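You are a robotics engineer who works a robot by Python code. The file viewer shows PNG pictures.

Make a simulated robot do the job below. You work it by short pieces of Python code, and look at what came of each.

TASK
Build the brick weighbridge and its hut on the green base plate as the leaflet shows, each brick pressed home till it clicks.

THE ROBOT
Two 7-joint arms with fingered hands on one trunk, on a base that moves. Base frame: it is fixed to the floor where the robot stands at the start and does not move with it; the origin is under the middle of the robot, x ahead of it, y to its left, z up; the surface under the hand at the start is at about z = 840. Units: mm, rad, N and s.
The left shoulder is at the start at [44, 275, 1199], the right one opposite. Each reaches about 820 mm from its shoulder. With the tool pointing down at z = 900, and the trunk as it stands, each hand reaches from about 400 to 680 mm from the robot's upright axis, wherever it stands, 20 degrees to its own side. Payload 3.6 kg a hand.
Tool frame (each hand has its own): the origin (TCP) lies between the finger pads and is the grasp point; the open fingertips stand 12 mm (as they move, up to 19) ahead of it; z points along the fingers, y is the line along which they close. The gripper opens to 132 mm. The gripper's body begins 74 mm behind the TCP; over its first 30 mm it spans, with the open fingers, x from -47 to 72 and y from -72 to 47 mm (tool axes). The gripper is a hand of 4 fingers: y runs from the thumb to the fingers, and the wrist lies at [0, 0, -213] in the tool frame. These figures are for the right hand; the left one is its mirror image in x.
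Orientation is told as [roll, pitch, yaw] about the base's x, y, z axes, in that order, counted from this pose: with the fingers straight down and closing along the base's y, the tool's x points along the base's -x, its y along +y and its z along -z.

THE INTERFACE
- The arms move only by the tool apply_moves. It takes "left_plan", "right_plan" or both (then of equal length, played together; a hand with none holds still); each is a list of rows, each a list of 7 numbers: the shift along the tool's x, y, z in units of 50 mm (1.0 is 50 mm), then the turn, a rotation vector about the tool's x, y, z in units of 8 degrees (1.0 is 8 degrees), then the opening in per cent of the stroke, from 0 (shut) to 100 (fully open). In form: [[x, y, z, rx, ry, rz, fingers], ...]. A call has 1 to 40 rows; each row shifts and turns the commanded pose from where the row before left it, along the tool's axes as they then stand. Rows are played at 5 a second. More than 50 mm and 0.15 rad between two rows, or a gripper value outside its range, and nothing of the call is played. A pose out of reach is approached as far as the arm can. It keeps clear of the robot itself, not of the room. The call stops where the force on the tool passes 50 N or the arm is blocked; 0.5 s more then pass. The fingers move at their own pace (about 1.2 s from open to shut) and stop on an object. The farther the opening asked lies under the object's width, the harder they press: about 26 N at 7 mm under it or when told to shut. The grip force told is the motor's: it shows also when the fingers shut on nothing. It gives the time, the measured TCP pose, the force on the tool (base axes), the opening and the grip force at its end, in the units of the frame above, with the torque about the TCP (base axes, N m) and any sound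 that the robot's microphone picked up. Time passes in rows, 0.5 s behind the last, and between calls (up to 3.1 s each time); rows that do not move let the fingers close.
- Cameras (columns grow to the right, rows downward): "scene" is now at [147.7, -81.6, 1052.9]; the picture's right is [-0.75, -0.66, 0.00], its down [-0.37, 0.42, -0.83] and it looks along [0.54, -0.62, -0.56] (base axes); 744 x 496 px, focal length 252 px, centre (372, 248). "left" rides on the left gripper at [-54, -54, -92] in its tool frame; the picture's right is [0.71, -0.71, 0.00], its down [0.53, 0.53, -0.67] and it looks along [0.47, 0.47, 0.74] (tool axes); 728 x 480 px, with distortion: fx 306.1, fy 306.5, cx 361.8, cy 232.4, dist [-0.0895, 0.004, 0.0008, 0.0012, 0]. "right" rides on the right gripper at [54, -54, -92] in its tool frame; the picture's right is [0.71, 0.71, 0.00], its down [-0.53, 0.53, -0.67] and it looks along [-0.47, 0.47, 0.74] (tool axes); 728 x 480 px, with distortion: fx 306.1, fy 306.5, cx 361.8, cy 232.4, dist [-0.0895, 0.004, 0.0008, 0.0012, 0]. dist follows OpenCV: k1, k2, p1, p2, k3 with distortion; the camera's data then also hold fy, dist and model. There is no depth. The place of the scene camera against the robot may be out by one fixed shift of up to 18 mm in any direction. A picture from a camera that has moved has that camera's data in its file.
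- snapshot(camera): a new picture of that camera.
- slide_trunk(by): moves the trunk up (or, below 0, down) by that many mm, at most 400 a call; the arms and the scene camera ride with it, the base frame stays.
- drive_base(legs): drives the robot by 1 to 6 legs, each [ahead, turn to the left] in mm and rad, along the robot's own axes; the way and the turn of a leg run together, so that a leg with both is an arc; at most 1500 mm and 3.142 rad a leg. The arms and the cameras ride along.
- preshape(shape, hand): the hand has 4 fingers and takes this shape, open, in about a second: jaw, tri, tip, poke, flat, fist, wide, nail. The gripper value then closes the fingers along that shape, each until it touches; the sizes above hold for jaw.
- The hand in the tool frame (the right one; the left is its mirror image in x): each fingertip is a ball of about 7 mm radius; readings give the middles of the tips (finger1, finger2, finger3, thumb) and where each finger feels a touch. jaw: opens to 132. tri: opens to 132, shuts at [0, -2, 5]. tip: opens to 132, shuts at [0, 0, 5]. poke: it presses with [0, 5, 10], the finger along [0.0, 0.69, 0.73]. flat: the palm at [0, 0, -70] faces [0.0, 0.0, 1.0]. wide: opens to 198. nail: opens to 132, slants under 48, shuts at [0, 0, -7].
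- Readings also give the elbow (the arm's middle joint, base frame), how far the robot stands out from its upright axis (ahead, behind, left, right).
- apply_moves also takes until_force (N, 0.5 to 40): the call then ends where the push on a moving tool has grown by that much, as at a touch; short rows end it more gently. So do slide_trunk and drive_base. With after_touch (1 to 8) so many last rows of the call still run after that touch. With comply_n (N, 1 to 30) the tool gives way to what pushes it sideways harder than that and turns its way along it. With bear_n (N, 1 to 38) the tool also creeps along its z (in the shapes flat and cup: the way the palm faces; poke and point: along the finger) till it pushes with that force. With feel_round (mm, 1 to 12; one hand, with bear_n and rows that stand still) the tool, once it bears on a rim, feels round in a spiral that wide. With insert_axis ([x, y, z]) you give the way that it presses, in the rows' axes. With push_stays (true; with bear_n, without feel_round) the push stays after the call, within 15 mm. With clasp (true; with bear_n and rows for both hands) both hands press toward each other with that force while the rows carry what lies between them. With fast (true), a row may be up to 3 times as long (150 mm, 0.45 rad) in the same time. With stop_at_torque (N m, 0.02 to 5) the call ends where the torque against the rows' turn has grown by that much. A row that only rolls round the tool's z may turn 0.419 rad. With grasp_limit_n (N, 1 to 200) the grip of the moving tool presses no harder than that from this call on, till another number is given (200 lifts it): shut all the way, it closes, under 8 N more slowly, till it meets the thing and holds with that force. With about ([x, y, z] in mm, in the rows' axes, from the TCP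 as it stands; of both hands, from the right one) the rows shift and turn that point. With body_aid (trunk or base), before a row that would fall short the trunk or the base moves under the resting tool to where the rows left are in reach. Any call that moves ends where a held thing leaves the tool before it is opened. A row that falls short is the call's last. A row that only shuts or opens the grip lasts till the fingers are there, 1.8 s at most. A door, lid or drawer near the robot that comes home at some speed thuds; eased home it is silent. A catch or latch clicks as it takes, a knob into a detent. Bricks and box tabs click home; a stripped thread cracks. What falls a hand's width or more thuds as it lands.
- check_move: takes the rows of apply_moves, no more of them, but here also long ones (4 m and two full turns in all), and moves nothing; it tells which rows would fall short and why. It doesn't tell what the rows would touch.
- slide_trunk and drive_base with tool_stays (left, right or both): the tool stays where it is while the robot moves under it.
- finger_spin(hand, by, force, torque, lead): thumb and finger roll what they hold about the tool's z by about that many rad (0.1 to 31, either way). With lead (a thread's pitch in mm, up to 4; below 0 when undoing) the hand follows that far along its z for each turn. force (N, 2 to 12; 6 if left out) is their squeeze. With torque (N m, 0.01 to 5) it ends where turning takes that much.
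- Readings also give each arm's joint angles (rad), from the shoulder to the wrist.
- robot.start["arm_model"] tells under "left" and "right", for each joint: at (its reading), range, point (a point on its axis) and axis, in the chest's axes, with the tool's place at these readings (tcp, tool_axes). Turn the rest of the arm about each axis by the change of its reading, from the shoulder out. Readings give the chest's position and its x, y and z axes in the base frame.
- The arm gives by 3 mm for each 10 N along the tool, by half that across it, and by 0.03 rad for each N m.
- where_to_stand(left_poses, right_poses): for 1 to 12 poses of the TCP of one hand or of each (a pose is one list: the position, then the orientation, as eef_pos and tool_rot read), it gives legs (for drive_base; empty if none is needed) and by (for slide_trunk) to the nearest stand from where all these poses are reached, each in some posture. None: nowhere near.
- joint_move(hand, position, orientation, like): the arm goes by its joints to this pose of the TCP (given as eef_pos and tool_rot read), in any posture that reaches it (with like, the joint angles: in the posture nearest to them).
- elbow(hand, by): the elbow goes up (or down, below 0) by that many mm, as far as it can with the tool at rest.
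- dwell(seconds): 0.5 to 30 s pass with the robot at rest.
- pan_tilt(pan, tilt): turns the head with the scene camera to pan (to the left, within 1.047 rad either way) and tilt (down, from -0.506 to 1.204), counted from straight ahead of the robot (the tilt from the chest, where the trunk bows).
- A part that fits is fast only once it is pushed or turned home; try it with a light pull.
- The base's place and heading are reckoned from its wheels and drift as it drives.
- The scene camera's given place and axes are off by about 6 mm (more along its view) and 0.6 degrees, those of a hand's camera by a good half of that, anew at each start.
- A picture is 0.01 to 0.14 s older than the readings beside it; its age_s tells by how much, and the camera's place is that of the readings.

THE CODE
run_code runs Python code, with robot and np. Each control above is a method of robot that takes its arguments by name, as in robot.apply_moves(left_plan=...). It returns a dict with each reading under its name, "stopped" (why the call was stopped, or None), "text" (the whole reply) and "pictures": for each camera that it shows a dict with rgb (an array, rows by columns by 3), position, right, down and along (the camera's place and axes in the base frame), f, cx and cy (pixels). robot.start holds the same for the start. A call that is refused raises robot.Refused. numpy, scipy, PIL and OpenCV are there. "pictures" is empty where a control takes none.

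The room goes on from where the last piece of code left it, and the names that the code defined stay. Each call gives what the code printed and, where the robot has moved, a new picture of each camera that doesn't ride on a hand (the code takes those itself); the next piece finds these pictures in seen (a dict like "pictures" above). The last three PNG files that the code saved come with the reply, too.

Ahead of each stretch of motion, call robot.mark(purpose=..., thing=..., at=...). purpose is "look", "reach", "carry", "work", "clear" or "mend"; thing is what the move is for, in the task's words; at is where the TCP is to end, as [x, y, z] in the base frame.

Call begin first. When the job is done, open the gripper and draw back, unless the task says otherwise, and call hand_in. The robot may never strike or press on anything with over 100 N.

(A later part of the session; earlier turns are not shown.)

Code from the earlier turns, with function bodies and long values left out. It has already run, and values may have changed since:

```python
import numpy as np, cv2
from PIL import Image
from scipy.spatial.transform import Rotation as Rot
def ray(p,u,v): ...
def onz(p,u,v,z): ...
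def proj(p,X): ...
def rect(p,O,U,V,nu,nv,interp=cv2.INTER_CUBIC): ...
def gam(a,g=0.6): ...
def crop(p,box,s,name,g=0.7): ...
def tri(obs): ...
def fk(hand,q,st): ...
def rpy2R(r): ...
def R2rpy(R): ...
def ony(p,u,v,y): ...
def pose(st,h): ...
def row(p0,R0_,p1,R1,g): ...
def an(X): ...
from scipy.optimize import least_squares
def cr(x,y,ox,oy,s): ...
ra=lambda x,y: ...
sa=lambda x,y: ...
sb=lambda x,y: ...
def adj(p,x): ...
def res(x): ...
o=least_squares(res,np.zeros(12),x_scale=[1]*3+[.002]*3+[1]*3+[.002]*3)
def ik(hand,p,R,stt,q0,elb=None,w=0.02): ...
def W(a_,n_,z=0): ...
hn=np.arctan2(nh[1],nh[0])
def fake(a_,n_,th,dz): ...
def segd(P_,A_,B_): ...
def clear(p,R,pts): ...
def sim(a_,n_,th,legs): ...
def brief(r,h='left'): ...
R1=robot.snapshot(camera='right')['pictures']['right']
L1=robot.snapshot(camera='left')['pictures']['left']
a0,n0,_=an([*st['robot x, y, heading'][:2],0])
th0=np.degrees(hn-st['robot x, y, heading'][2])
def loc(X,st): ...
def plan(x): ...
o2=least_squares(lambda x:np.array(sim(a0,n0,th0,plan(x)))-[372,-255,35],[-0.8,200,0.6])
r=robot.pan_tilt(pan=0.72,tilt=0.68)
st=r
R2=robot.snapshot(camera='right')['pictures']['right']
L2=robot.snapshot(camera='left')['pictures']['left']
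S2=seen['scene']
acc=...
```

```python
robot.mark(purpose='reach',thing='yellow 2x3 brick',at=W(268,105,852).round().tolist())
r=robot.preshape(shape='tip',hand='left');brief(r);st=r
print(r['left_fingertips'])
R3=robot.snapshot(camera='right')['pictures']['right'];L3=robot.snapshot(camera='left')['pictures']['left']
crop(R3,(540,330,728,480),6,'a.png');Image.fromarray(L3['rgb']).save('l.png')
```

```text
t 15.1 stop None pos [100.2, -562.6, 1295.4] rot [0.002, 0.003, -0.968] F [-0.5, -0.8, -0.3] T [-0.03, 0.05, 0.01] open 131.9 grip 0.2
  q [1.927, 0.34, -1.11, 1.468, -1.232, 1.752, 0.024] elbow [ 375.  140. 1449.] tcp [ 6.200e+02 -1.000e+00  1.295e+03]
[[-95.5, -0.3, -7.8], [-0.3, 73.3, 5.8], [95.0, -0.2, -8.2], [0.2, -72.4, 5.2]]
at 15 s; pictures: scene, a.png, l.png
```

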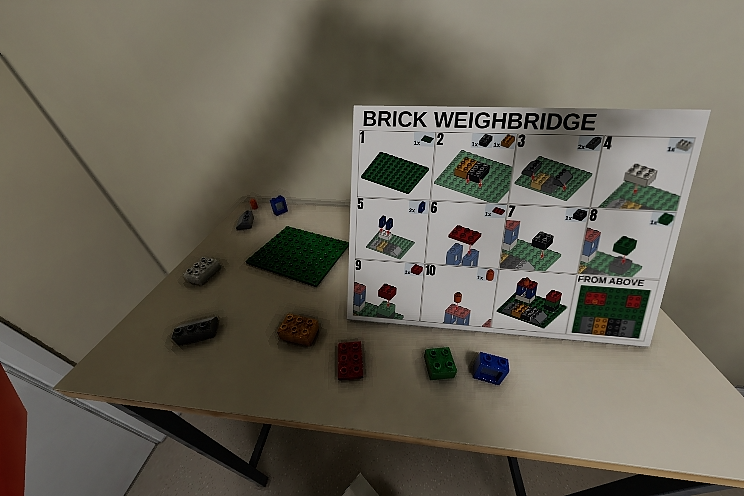

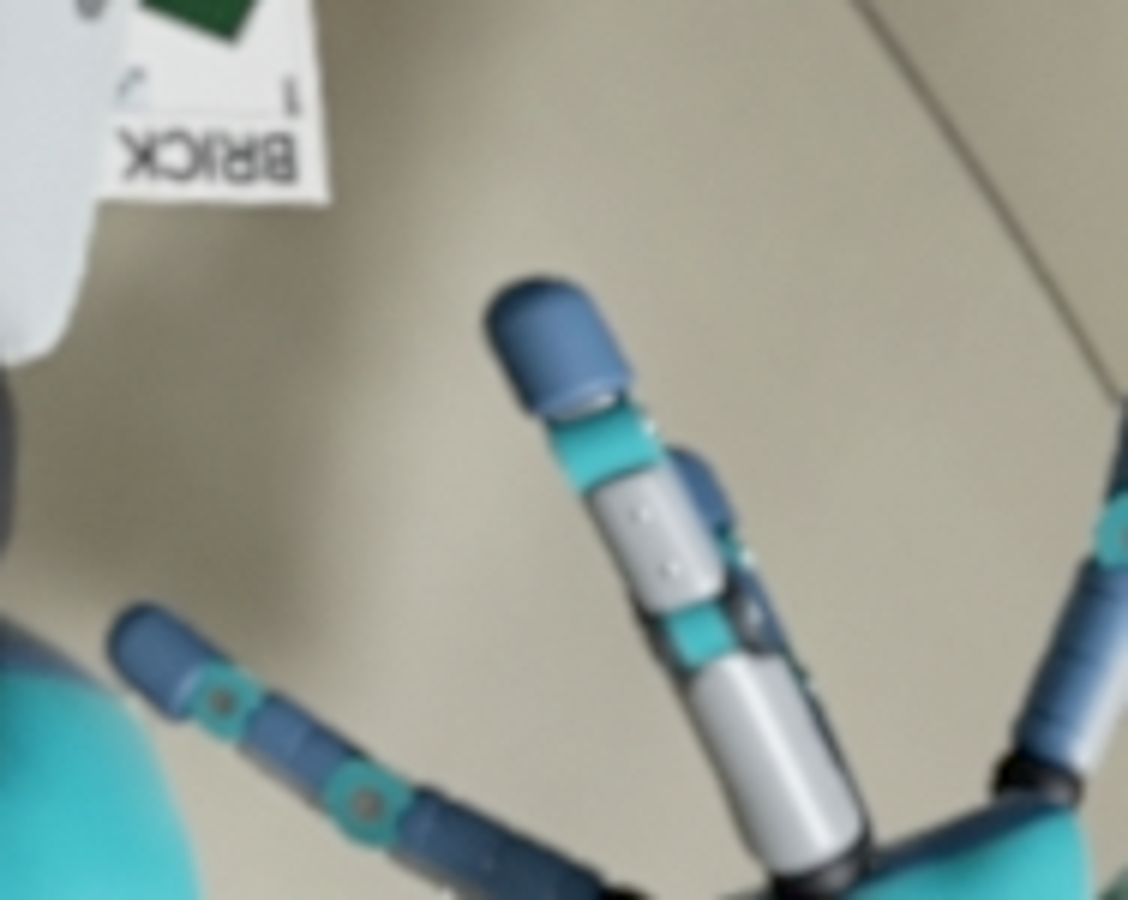

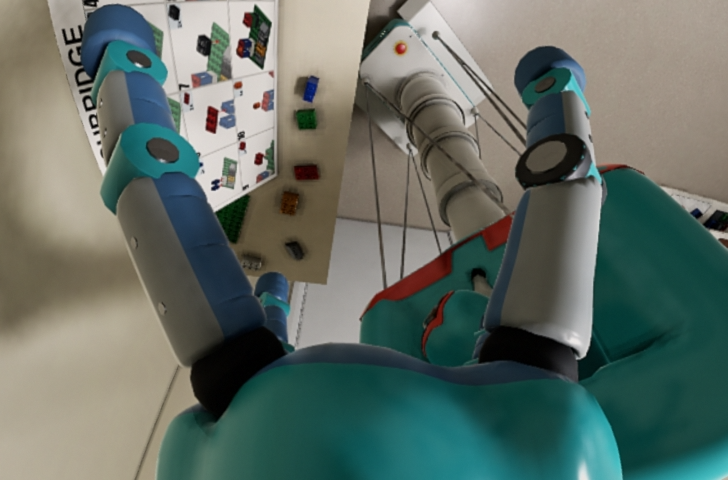

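```python
def scene_c(p,st):
    Rz=Rot.from_euler('z',st['robot x, y, heading'][2]).as_matrix()
    q=dict(p);q['position']=np.array(p['position'])+Rz@o.x[:3];return q
S2c=scene_c(S2,st)
for n,a_,b_,z in [('orange',(297,324),(291,201),857),('green',(440,359),(307,118),857),('redpl',(350,358),(306,171),844)]:
    X,e=tri([(S2c,*a_),(L3,*b_)]);print(n,an(X),e,an(onz(S2c,*a_,z)),an(onz(L3,*b_,z)))
print('leaf TL',an(tri([(S2c,353,105),(L2,138,257)])[0]),'BL',an(tri([(S2c,347,319),(L2,277,176)])[0]))
def path(p0,R0_,g0,wps,vmax=42,wmax=0.135,ease=True,blend=0):
    # wps: (pos,R,g); smooth polyline, eased at both ends
    Ps=[np.array(p0,float)]+[np.array(w[0],float) for w in wps];Rs=[R0_]+[w[1] for w in wps];Gs=[g0]+[w[2] for w in wps]
    dense=[]
    for i in range(len(wps)):
        rv=Rot.from_matrix(Rs[i].T@Rs[i+1]).as_rotvec();v=wps[i][3] if len(wps[i])>3 else vmax
        c=max(np.linalg.norm(Ps[i+1]-Ps[i])/v,np.linalg.norm(rv)/wmax,0.05);m=int(np.ceil(c*20))
        for k in range(1,m+1):
            s=k/m;dense.append((Ps[i]+s*(Ps[i+1]-Ps[i]),Rs[i]@Rot.from_rotvec(rv*s).as_matrix(),Gs[i]+s*(Gs[i+1]-Gs[i]),c/m))
    T=np.cumsum([d[3] for d in dense]);tot=T[-1]
    n=int(np.ceil(tot+(1.0 if ease and tot>2 else 0)));w=np.ones(n)
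    if ease and tot>2:w[0]=w[-1]=0.5
    cum=np.cumsum(w)/w.sum()*tot
    return [dense[min(int(np.searchsorted(T,c-1e-9)),len(dense)-1)][:3] for c in cum]
def torows(p0,R0_,ps):
    rows=[];p,R=p0,R0_
    for p1,R1_,g in ps: rows.append(row(p,R,p1,R1_,float(np.clip(g,0,100))));p,R=p1,R1_
    return rows
def Y(deg): return rpy2R([0,0,np.radians(deg)])
G={'g':100}
LOG=[]
def go(wps,check=False,extra=0,**kw):
    global st
    p0,R0_=pose(st,'left');pk={k:kw.pop(k) for k in ('vmax','wmax','ease') if k in kw}
    ps=path(p0,R0_,G['g'],wps,**pk);rows=torows(p0,R0_,ps)+[[0,0,0,0,0,0,float(ps[-1][2])]]*extra
    c=robot.check_move(left_plan=rows)
    if check or 'every row is in reach' not in c['text']:
        print(len(rows),'rows:',c['text'][:500]);return None
    r=robot.apply_moves(left_plan=rows,**kw);st=r;G['g']=ps[-1][2];brief(r)
    p,R=pose(r,'left');print('  err',(p-ps[-1][0]).round(1),Rot.from_matrix(R@ps[-1][1].T).as_rotvec().round(3),'rows',len(rows))
    return r
go([(W(420,70,1110),Y(0),70),(W(268,105,950),Y(60),45)],check=True)
```

```text
orange [298.  91. 886.] [9.5, 9.5] [277. 117. 857.] [286.  90. 857.]
green [474.  74. 870.] [8.3, 8.3] [473.  89. 857.] [475.  69. 857.]
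redpl [366.  67. 867.] [6.5, 6.5] [359.  84. 844.] [358.  64. 844.]
leaf TL [ 343.  268. 1106.] BL [351. 119. 873.]
16 rows: every row is in reach
left fingertips at the last pose, as now bent (base frame): [[372.0, -190.0, 959.0], [261.0, -236.0, 946.0], [277.0, -355.0, 959.0], [388.0, -309.0, 946.0]]
at 15 s; pictures: scene
```

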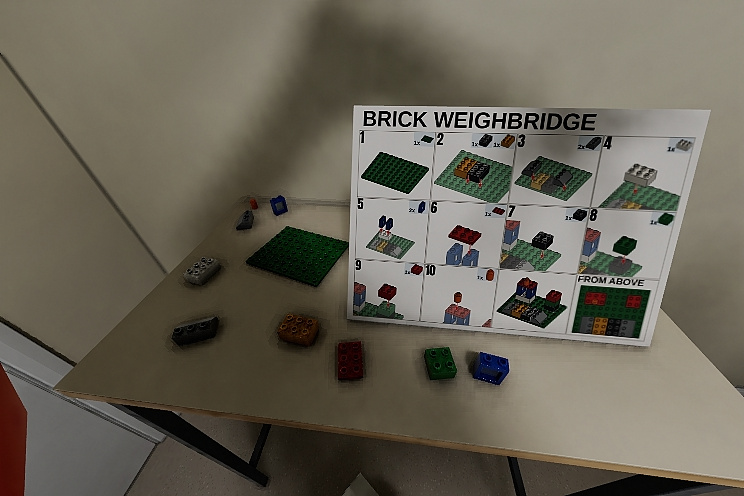

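```python
VIEWS={}
def snap(name,n=1):
    r=robot.snapshot(camera='left');p=r['pictures']['left']
    if n>1:
        acc=[p['rgb'].astype(float)]+[robot.snapshot(camera='left')['pictures']['left']['rgb'].astype(float) for i in range(n-1)]
        p['rgb']=np.mean(acc,0).round().astype(np.uint8)
    p['tp'],p['tR']=pose(st,'left');p['tips']=st['left_fingertips'];VIEWS[name]=p;return p
robot.mark(purpose='reach',thing='yellow 2x3 brick',at=W(280,94,852).round().tolist())
r=go([(W(430,55,1110),Y(0),70),(W(280,94,945),Y(60),45)])
print(r['pictures'].keys(),r['left_fingertips'])
V=snap('or1',3);crop(V,(0,0,728,480),2,'l.png',0.8)
```

```text
t 18.8 stop None pos [309.2, -279.9, 943.9] rot [0.0, 0.002, 1.05] F [-0.4, -0.3, 0.8] T [-0.01, 0.0, -0.03] open 58.6 grip 0.0
  q [0.962, 1.244, -1.62, 2.466, -2.213, 1.215, 1.993] elbow [  46.  218. 1271.] tcp [281.  93. 944.]
  > left joints allow a turn about the tool's z of: [5.585, -1.745]
  err [-1.4 -0.2 -1.1] [-0.002  0.001  0.003] rows 16
dict_keys([]) [[-95.5, -0.3, -7.8], [-0.1, 36.0, 4.4], [95.0, -0.2, -8.2], [-0.3, -37.1, 5.4]]
at 19 s; pictures: scene, l.png
```

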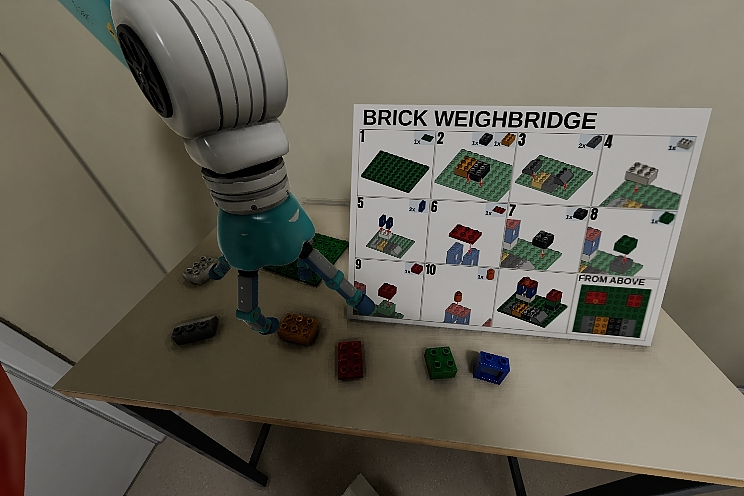

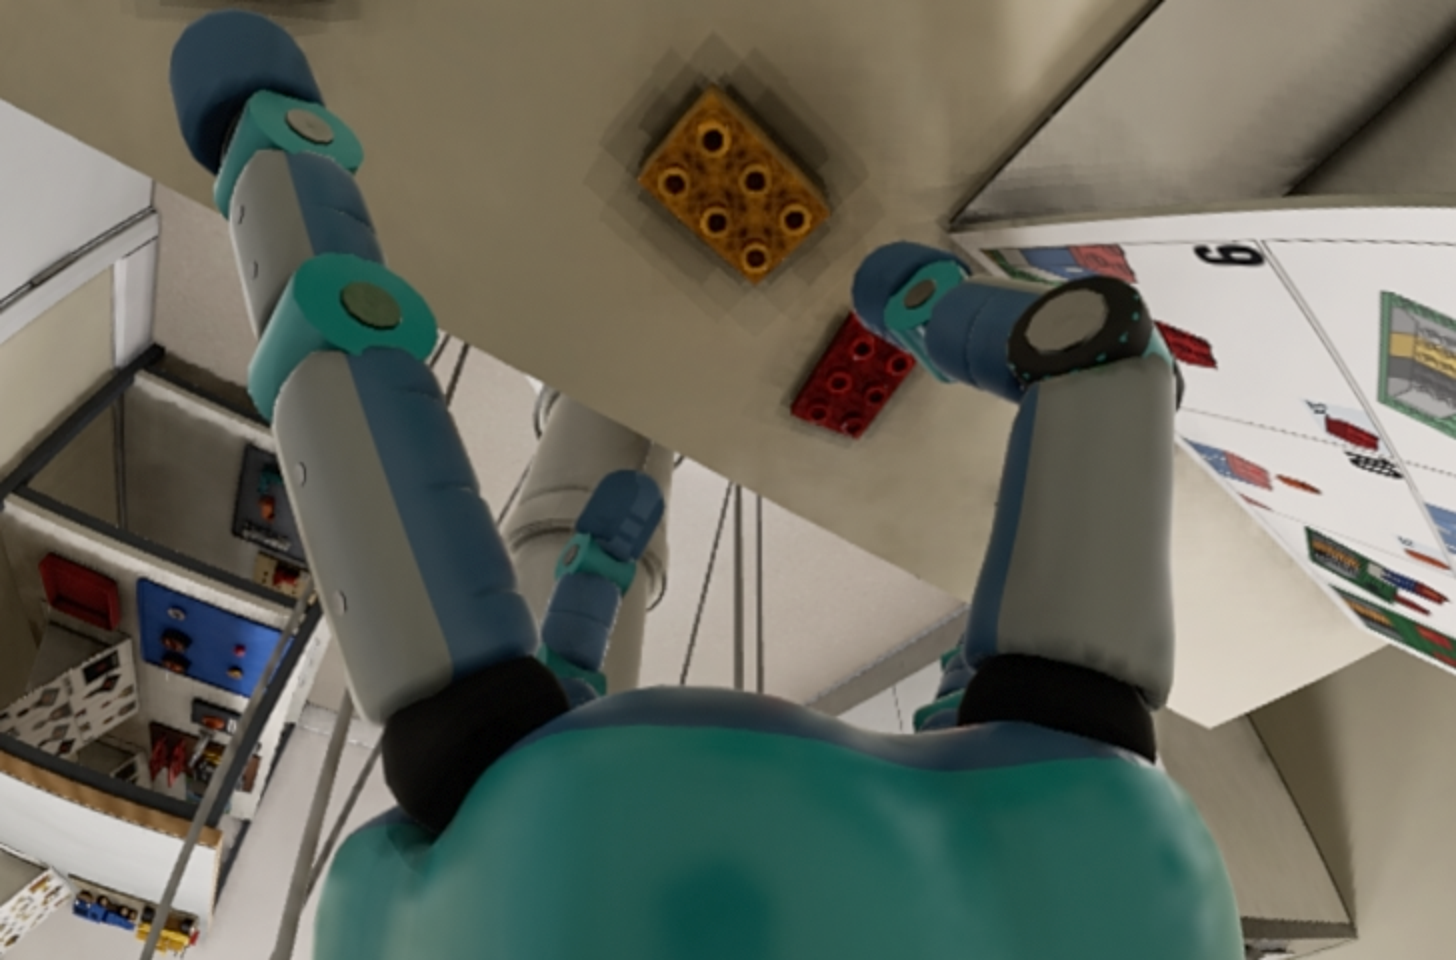

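```python
crop(V,(305,30,435,155),10,'a.png',0.7)
h2=lambda x,y:cr(x,y,0,0,2)
uv=np.array([h2(*q) for q in [(713,138),(755,179),(795,218),(674,182),(715,221),(756,259)]])
M=np.array([[-16,8,0],[0,8,0],[16,8,0],[-16,-8,0],[0,-8,0],[16,-8,0]],float)
def Rz(a): return Rot.from_euler('z',a).as_matrix()
def fitpts(V,M,uv,x0,z=None):
    def f(x):
        X=M@Rz(x[3]).T+x[:3];e=(proj(V,X)-uv).ravel()
        return np.r_[e,(x[2]-z)*10] if z is not None else e
    s=least_squares(f,x0);return s.x,np.abs(s.fun).max()
x,e=fitpts(V,M,uv,[310,-280,860,np.radians(-120)]);print(x,np.degrees(x[3]),e)
print({k:v for k,v in V.items() if k!='rgb'})
print(V['tR'].T@(V['position']-V['tp']),[(V['tR'].T@V[k]).round(4) for k in('right','down','along')])
```

```text
[ 328.58952356 -276.15926005  862.46035062   -2.05900087] -117.97205962477085 0.7401246046458709
{'position': array([ 383.8, -258.1, 1037.2]), 'right': array([ 2.620e-01, -9.651e-01, -8.000e-04]), 'down': array([-0.716 , -0.1949,  0.6704]), 'along': array([-0.6472, -0.175 , -0.7419]), 'f': 306.1, 'cx': 361.8, 'cy': 232.4, 'fy': 306.5, 'dist': array([-0.0895,  0.004 ,  0.0008,  0.0012,  0.    ]), 'model': 'radial', 'age_s': 0.041, 'tp': array([ 309.2, -279.9,  943.9]), 'tR': array([[-4.97570053e-01, -8.67423226e-01, -9.95141432e-04],
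       [-8.67421491e-01,  4.97571048e-01, -1.73484529e-03],
       [ 1.99999867e-03,  1.08420217e-19, -9.99998000e-01]]), 'tips': [[-95.5, -0.3, -7.8], [-0.1, 36.0, 4.4], [95.0, -0.2, -8.2], [-0.3, -37.1, 5.4]]}
[-55.84191456 -53.86272379 -93.41187058] [array([ 0.7068, -0.7075,  0.0022]), array([ 0.5267,  0.5241, -0.6693]), array([0.4723, 0.4743, 0.7428])]
at 19 s; pictures: a.png
```

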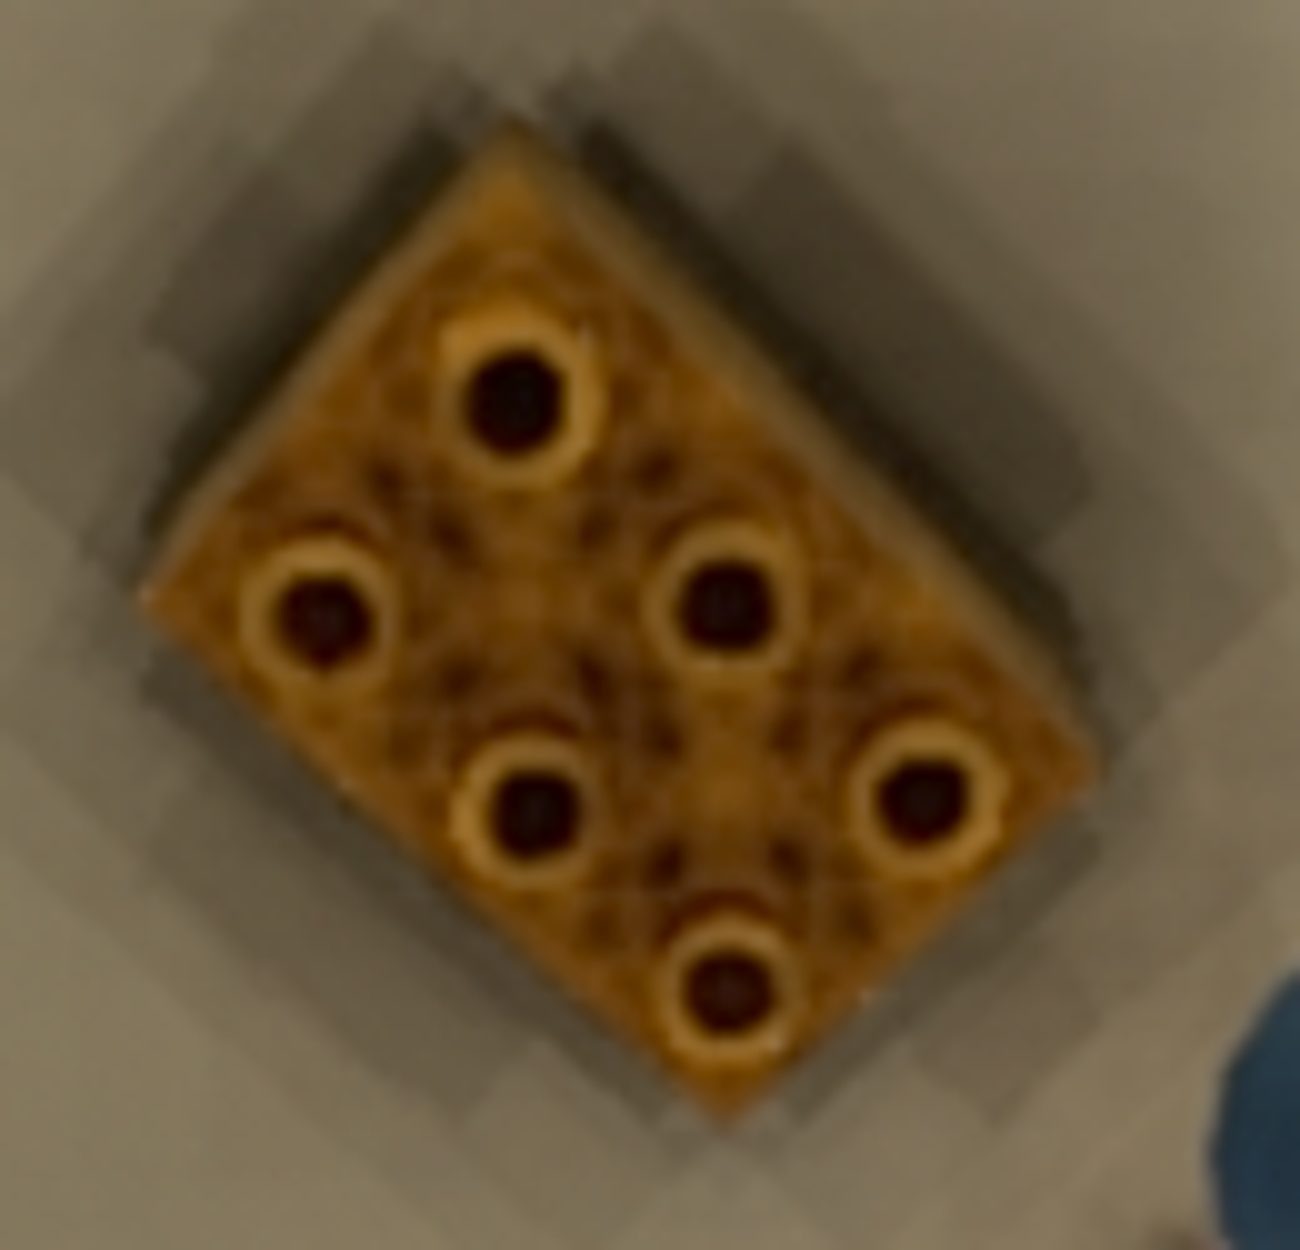

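```python
def overlay(V,curves,box,s,name,g=0.7,cols=None):
    im=Image.fromarray(gam(V['rgb'],g)).crop(box);im=np.array(im.resize((int(im.width*s),int(im.height*s)),Image.BICUBIC))
    for i,c in enumerate(curves):
        q=(proj(V,np.array(c))-box[:2]+0.5)*s-0.5
        cv2.polylines(im,[np.round(q*16).astype(np.int32)],False,cols[i] if cols else (0,255,255),1,cv2.LINE_AA,4)
    Image.fromarray(im).save(name)
def ball(V,c,r_):
    d=c-V['position'];d/=np.linalg.norm(d);e1=np.cross(d,[0.3,0.1,1]);e1/=np.linalg.norm(e1);e2=np.cross(d,e1)
    t=np.linspace(0,2*np.pi,40)[:,None];return c+r_*(np.cos(t)*e1+np.sin(t)*e2)
overlay(V,[ball(V,V['tp']+V['tR']@np.array(t),7) for t in V['tips']],(60,0,560,340),3,'a.png')
overlay(L3,[ball(L3,pose(robot.start,'left')[0]*0+np.array([100.2,-562.6,1295.4])+rpy2R([0.002,0.003,-0.968])@np.array(t),7) for t in [[-95.5,-0.3,-7.8],[-0.3,73.3,5.8],[95,-0.2,-8.2],[0.2,-72.4,5.2]]],(60,0,620,340),2.7,'b.png')
```

```text
at 19 s; pictures: a.png, b.png
```

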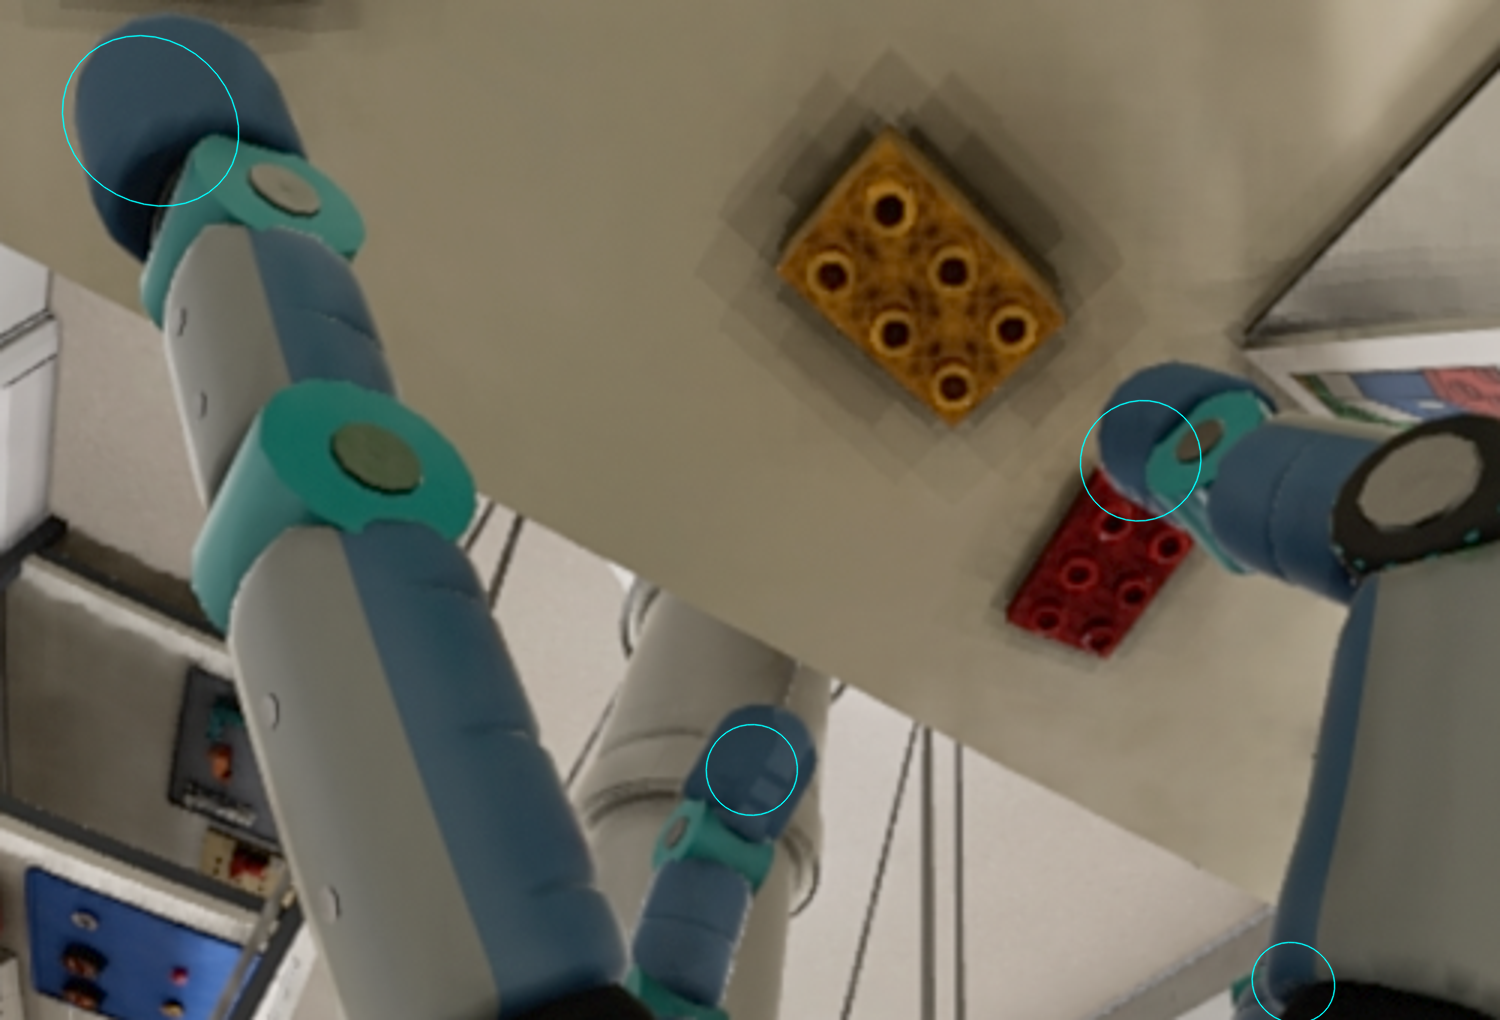

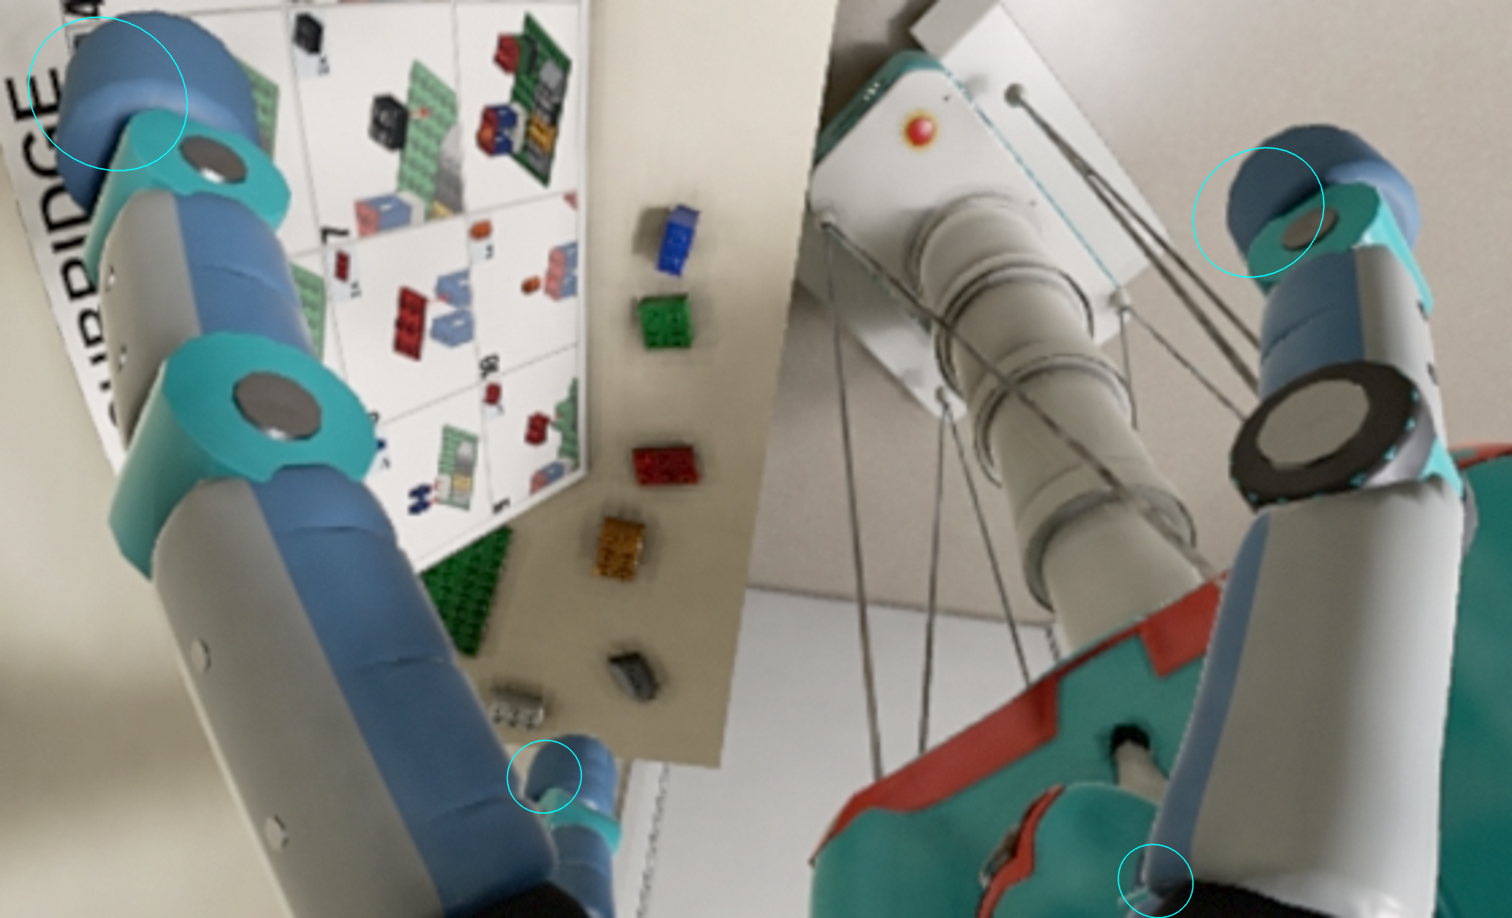

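```python
print(L2['position'],L3['position'],L2['along'],L3['along'])
def gray(V): return cv2.cvtColor(V['rgb'],cv2.COLOR_RGB2GRAY).astype(np.float32)
CAL=np.array([-3.0,1.0,0,0,0,0])  # shift and turn of the camera in its own axes
def cal(V,c=None):
    c=CAL if c is None else c
    B=np.array([V['right'],V['down'],V['along']]).T;u_,_,vt=np.linalg.svd(B);B=u_@vt
    q=dict(V);q['position']=np.array(V['position'])+B@c[:3];B=B@Rot.from_rotvec(c[3:]).as_matrix()
    q['right'],q['down'],q['along']=B.T;return q
uv1=np.array([cr(*q,305,30,10) for q in [(515,402),(724,605),(921,797),(324,619),(534,811),(727,991)]])
x,e=fitpts(cal(V),M,uv1,x);print(x,np.degrees(x[3]),e)
yw=np.degrees(x[3])+180
robot.mark(purpose='reach',thing='yellow 2x3 brick',at=[round(x[0]),round(x[1]),857])
r=go([([x[0],x[1],895],Y(yw),45),([x[0],x[1],857],Y(yw),45,20)])
V=snap('or2',3);crop(V,(220,90,540,330),4.5,'a.png',0.7)
```

```text
[  85.9 -637.  1388.7] [  85.9 -637.  1388.7] [ 0.1195  0.6578 -0.7437] [ 0.1195  0.6577 -0.7437]
[ 325.77709519 -273.79268994  859.83204105   -2.05627741] -117.81601707152096 0.2711872923841554
t 20.8 stop None pos [327.5, -273.2, 859.4] rot [0.004, 0.001, 1.078] F [0.0, 0.7, 0.0] T [-0.01, -0.01, 0.0] open 58.6 grip 0.0
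  q [0.808, 1.155, -1.676, 2.224, -2.367, 1.072, 1.95] elbow [  46.  207. 1230.] tcp [268. 108. 859.]
  > left joints allow a turn about the tool's z of: [5.76, -2.094]
  err [1.7 0.6 2.4] [ 0.001  0.004 -0.007] rows 5
at 21 s; pictures: scene, a.png
```

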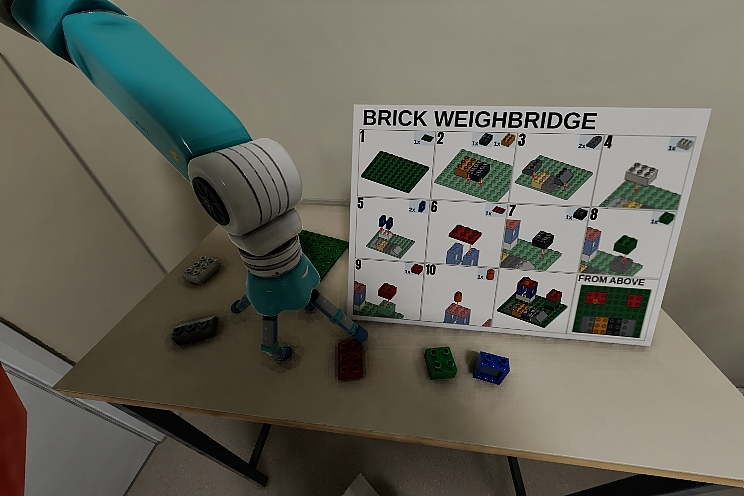

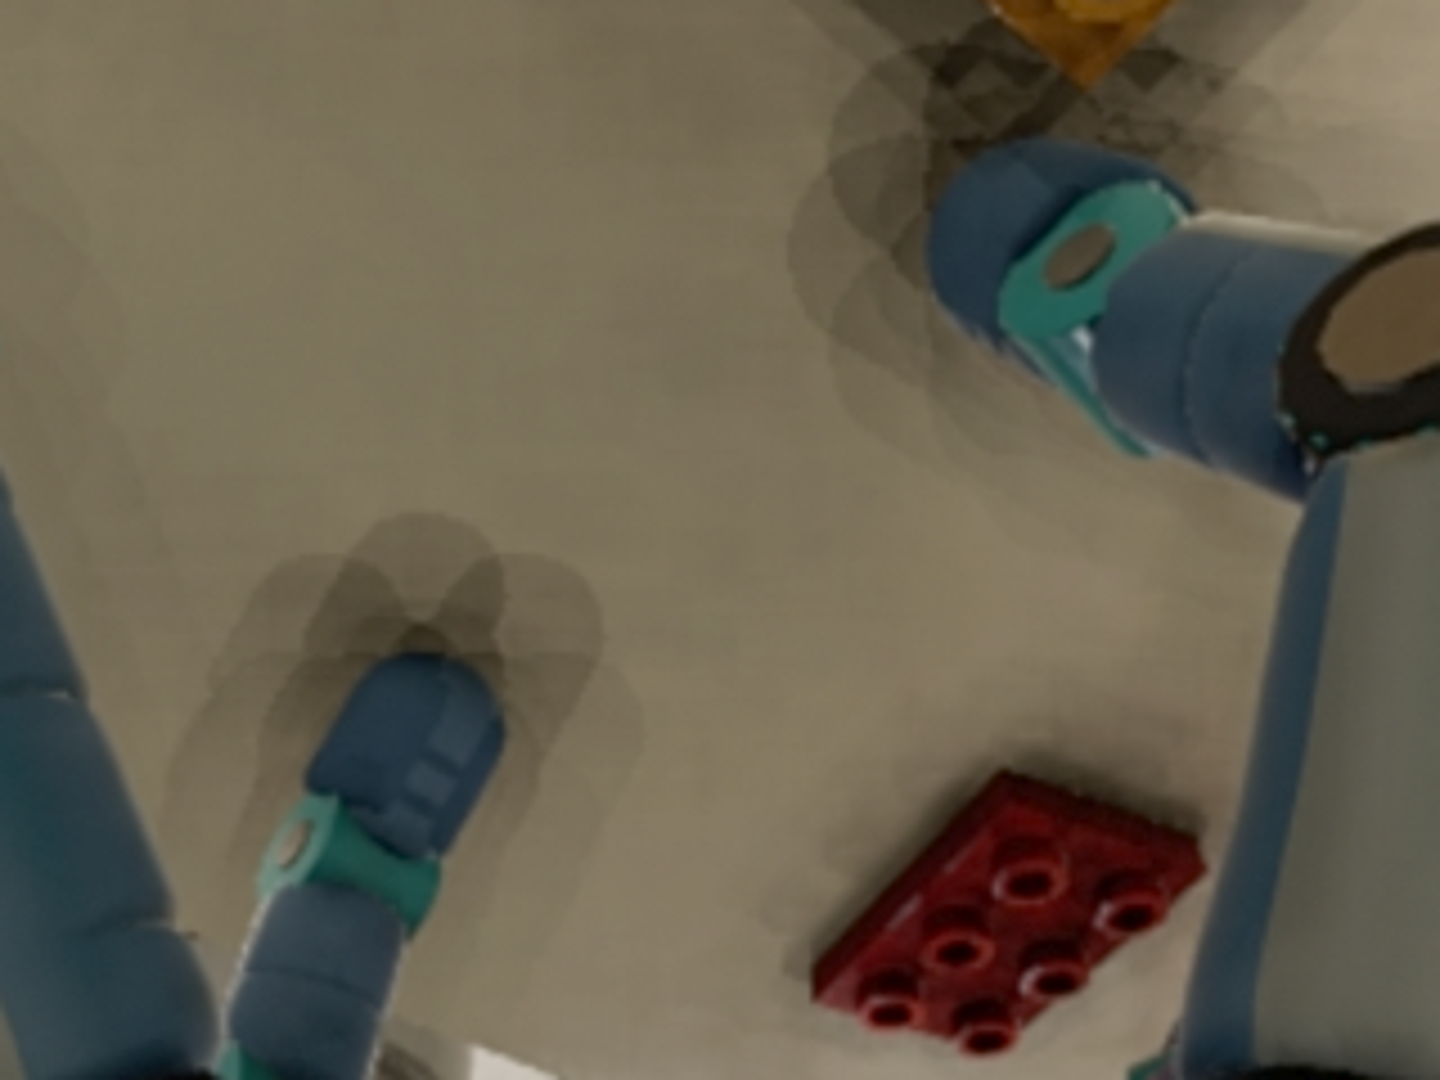

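```python
crop(V,(0,0,728,480),2,'l.png',0.8)
print(st['text'])
R4=robot.snapshot(camera='right')['pictures']['right'];crop(R4,(540,160,728,330),7,'a.png')
crop(seen['scene'],(200,230,400,390),7,'b.png')
print(V['position'],V['tR'].T@(V['position']-V['tp']))
```

```text
time: 20.8
left_eef_pos: [327.5, -273.2, 859.4]
left_tool_rot: [0.004, 0.001, 1.078]
left_ft_force: [0.0, 0.7, 0.0]
left_wrist_torque: [-0.01, -0.01, 0.0]
left_opening: 58.6
left_grip_force: 0.0
left_shape: tip
left_fingertips: [[-95.5, -0.3, -7.8], [-0.1, 36.0, 4.4], [95.0, -0.2, -8.2], [-0.3, -37.1, 5.4]]
left_joint angles: [0.808, 1.155, -1.676, 2.224, -2.367, 1.072, 1.95]
left_elbow: [499.8, -102.0, 1230.5]
right_eef_pos: [-204.1, -816.5, 1295.6]
right_tool_rot: [-0.001, 0.0, -0.969]
right_ft_force: [0.4, 0.5, 0.1]
right_wrist_torque: [-0.02, 0.02, 0.01]
right_opening: 131.9
right_grip_force: 0.1
right_shape: jaw
right_fingertips: [[72.7, -0.5, 4.5], [0.4, 72.4, 4.7], [-72.4, -0.1, 5.0], [-0.1, -72.4, 4.5]]
right_joint angles: [1.122, 1.541, -0.574, 1.742, -1.325, 2.012, 2.133]
right_elbow: [-431.6, -688.4, 1382.1]
left joints allow a turn about the tool's z of: [5.76, -2.094]
trunk travel left (down, up): [-588.0, 87.0]
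robot x, y, heading: [-51.0, -240.1, -0.97]
stands out: [468.0, 260.0, 606.0, 629.0]
chest position: [-49.7, -243.1, 1310.0]
chest axes: [[0.5666, -0.824, -0.0026], [0.824, 0.5666, 0.0], [0.0015, -0.0021, 1.0]]
head pan, tilt: [0.719, 0.682]
[ 400.9 -250.3  951.7] [-54.80778318 -53.46274191 -92.5694449 ]
at 21 s; pictures: l.png, a.png, b.png
```

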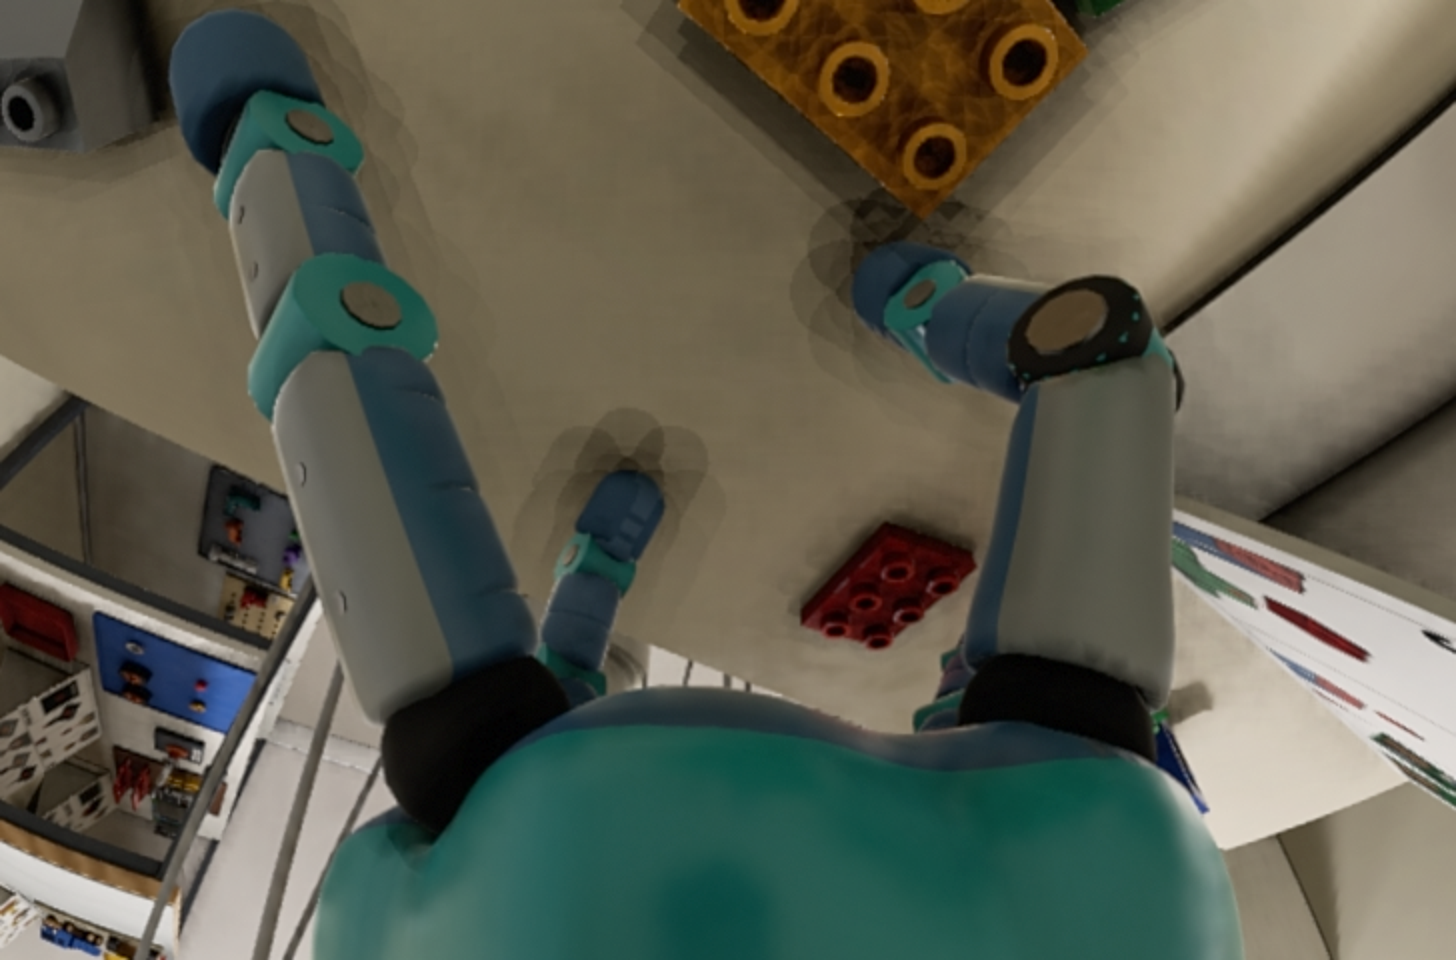

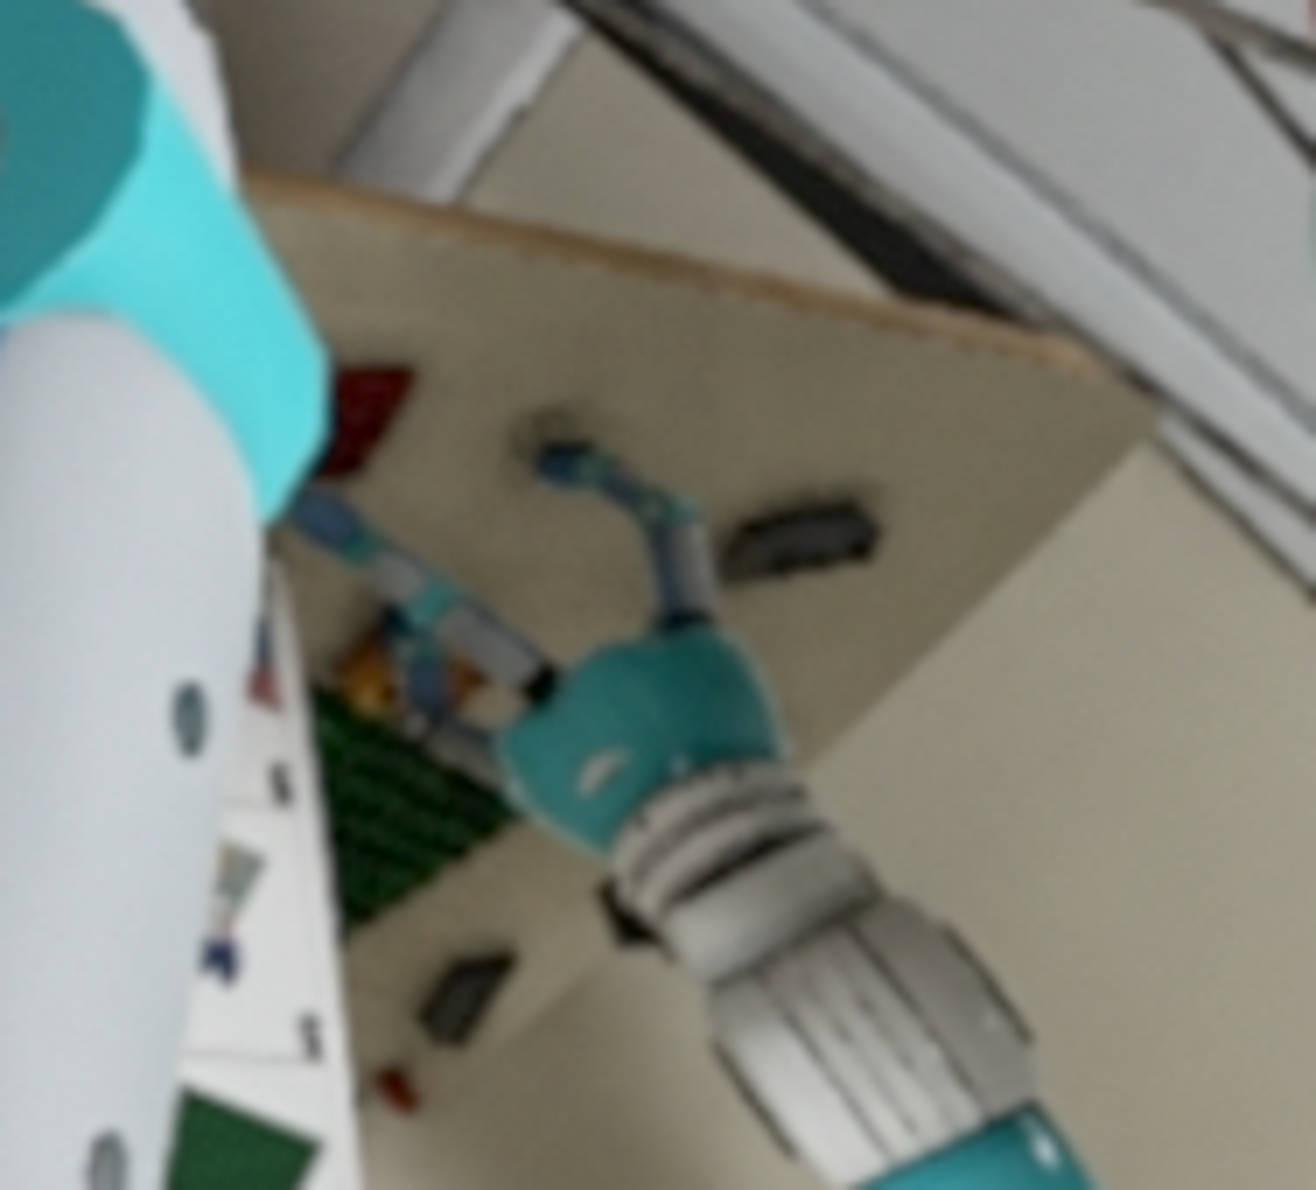

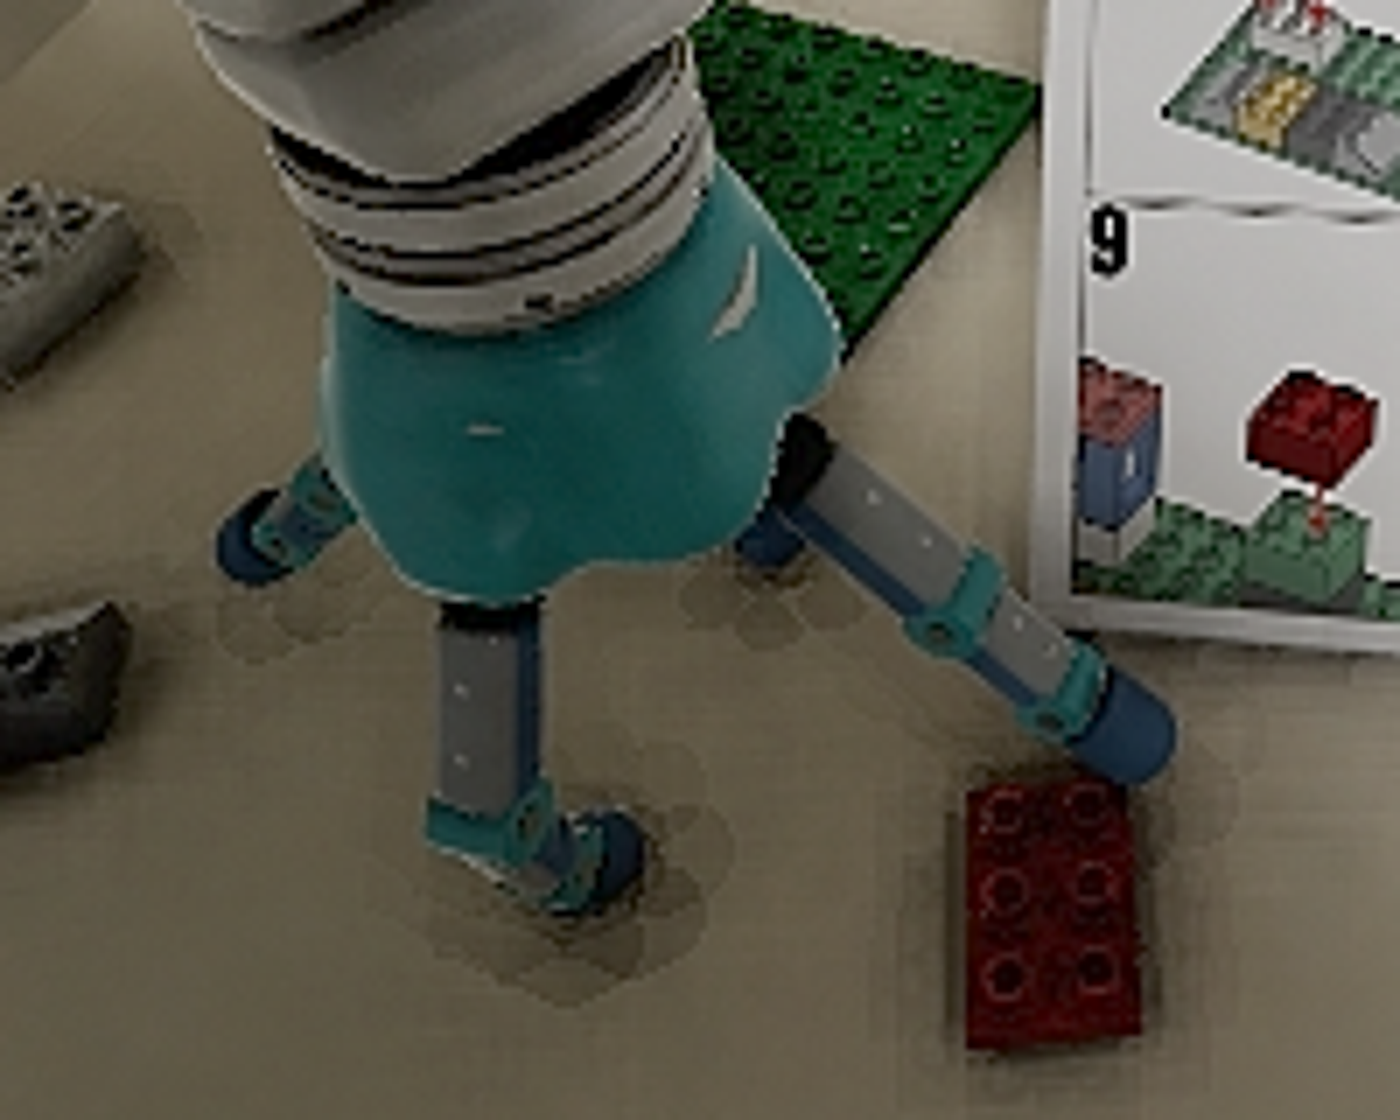

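```python
V1,V2=cal(VIEWS['or1']),cal(VIEWS['or2'])
uv=np.array([h2(*q) for q in [(1022,61),(855,76),(934,156)]])
x2,e=fitpts(V2,M[[2,4,5]],uv,[380,-260,860,x[3]],z=860.5);print(x2,np.degrees(x2[3]),e,an(x2[:3]),V2['tR'].T@(x2[:3]-V2['tp']))
c3=lambda a_,b_:cr(a_,b_,60,0,3);c45=lambda a_,b_:cr(a_,b_,220,90,4.5)
u1=np.array([c3(*q) for q in [(1113,524),(1078,574),(1045,621),(1168,547),(1133,595),(1099,641)]])
u2=np.array([c45(*q) for q in [(1026,882),(957,948),(888,1012),(1132,915),(1056,981),(986,1041)]])
for Vv,u in((V1,u1),(V2,u2)):
    xx,e=fitpts(Vv,M,u,[260,-340,848,np.pi]);print(xx,np.degrees(xx[3]),e)
print([tri([(V1,*a_),(V2,*b_)]) for a_,b_ in zip(u1,u2)])
for h in(VIEWS['or1'],VIEWS['or2']):print(h['position'],h['age_s'])
```

```text
[ 398.46001351 -270.8319651   860.49428168   -1.9392678 ] -111.11186015741752 0.92230233546627 [240. 173. 860.] [-35.65572593 -61.39141413  -1.37551397]
[ 143.04615428 -428.37595334  642.83519747    2.56933621] 147.21212093851582 17.484905199717133
[ 146.98016009 -421.2262223   750.84076377    1.98644403] 113.81485933538343 21.087146878875842
[(array([ 282.3909199 , -333.86038369,  845.54920966]), [0.4, 0.4]), (array([ 266.41119402, -331.68939629,  845.09380488]), [0.0, 0.0]), (array([ 250.5279513 , -328.71899858,  845.61628478]), [0.0, 0.0]), (array([ 280.48935879, -349.74555133,  846.08384675]), [0.1, 0.1]), (array([ 264.89889938, -347.19649489,  846.40417494]), [0.1, 0.1]), (array([ 248.63794284, -344.74838482,  846.41465442]), [0.0, 0.0])]
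[ 383.8 -258.1 1037.2] 0.041
[ 400.9 -250.3  951.7] 0.016
at 21 s; pictures: none, as the robot has not moved
```

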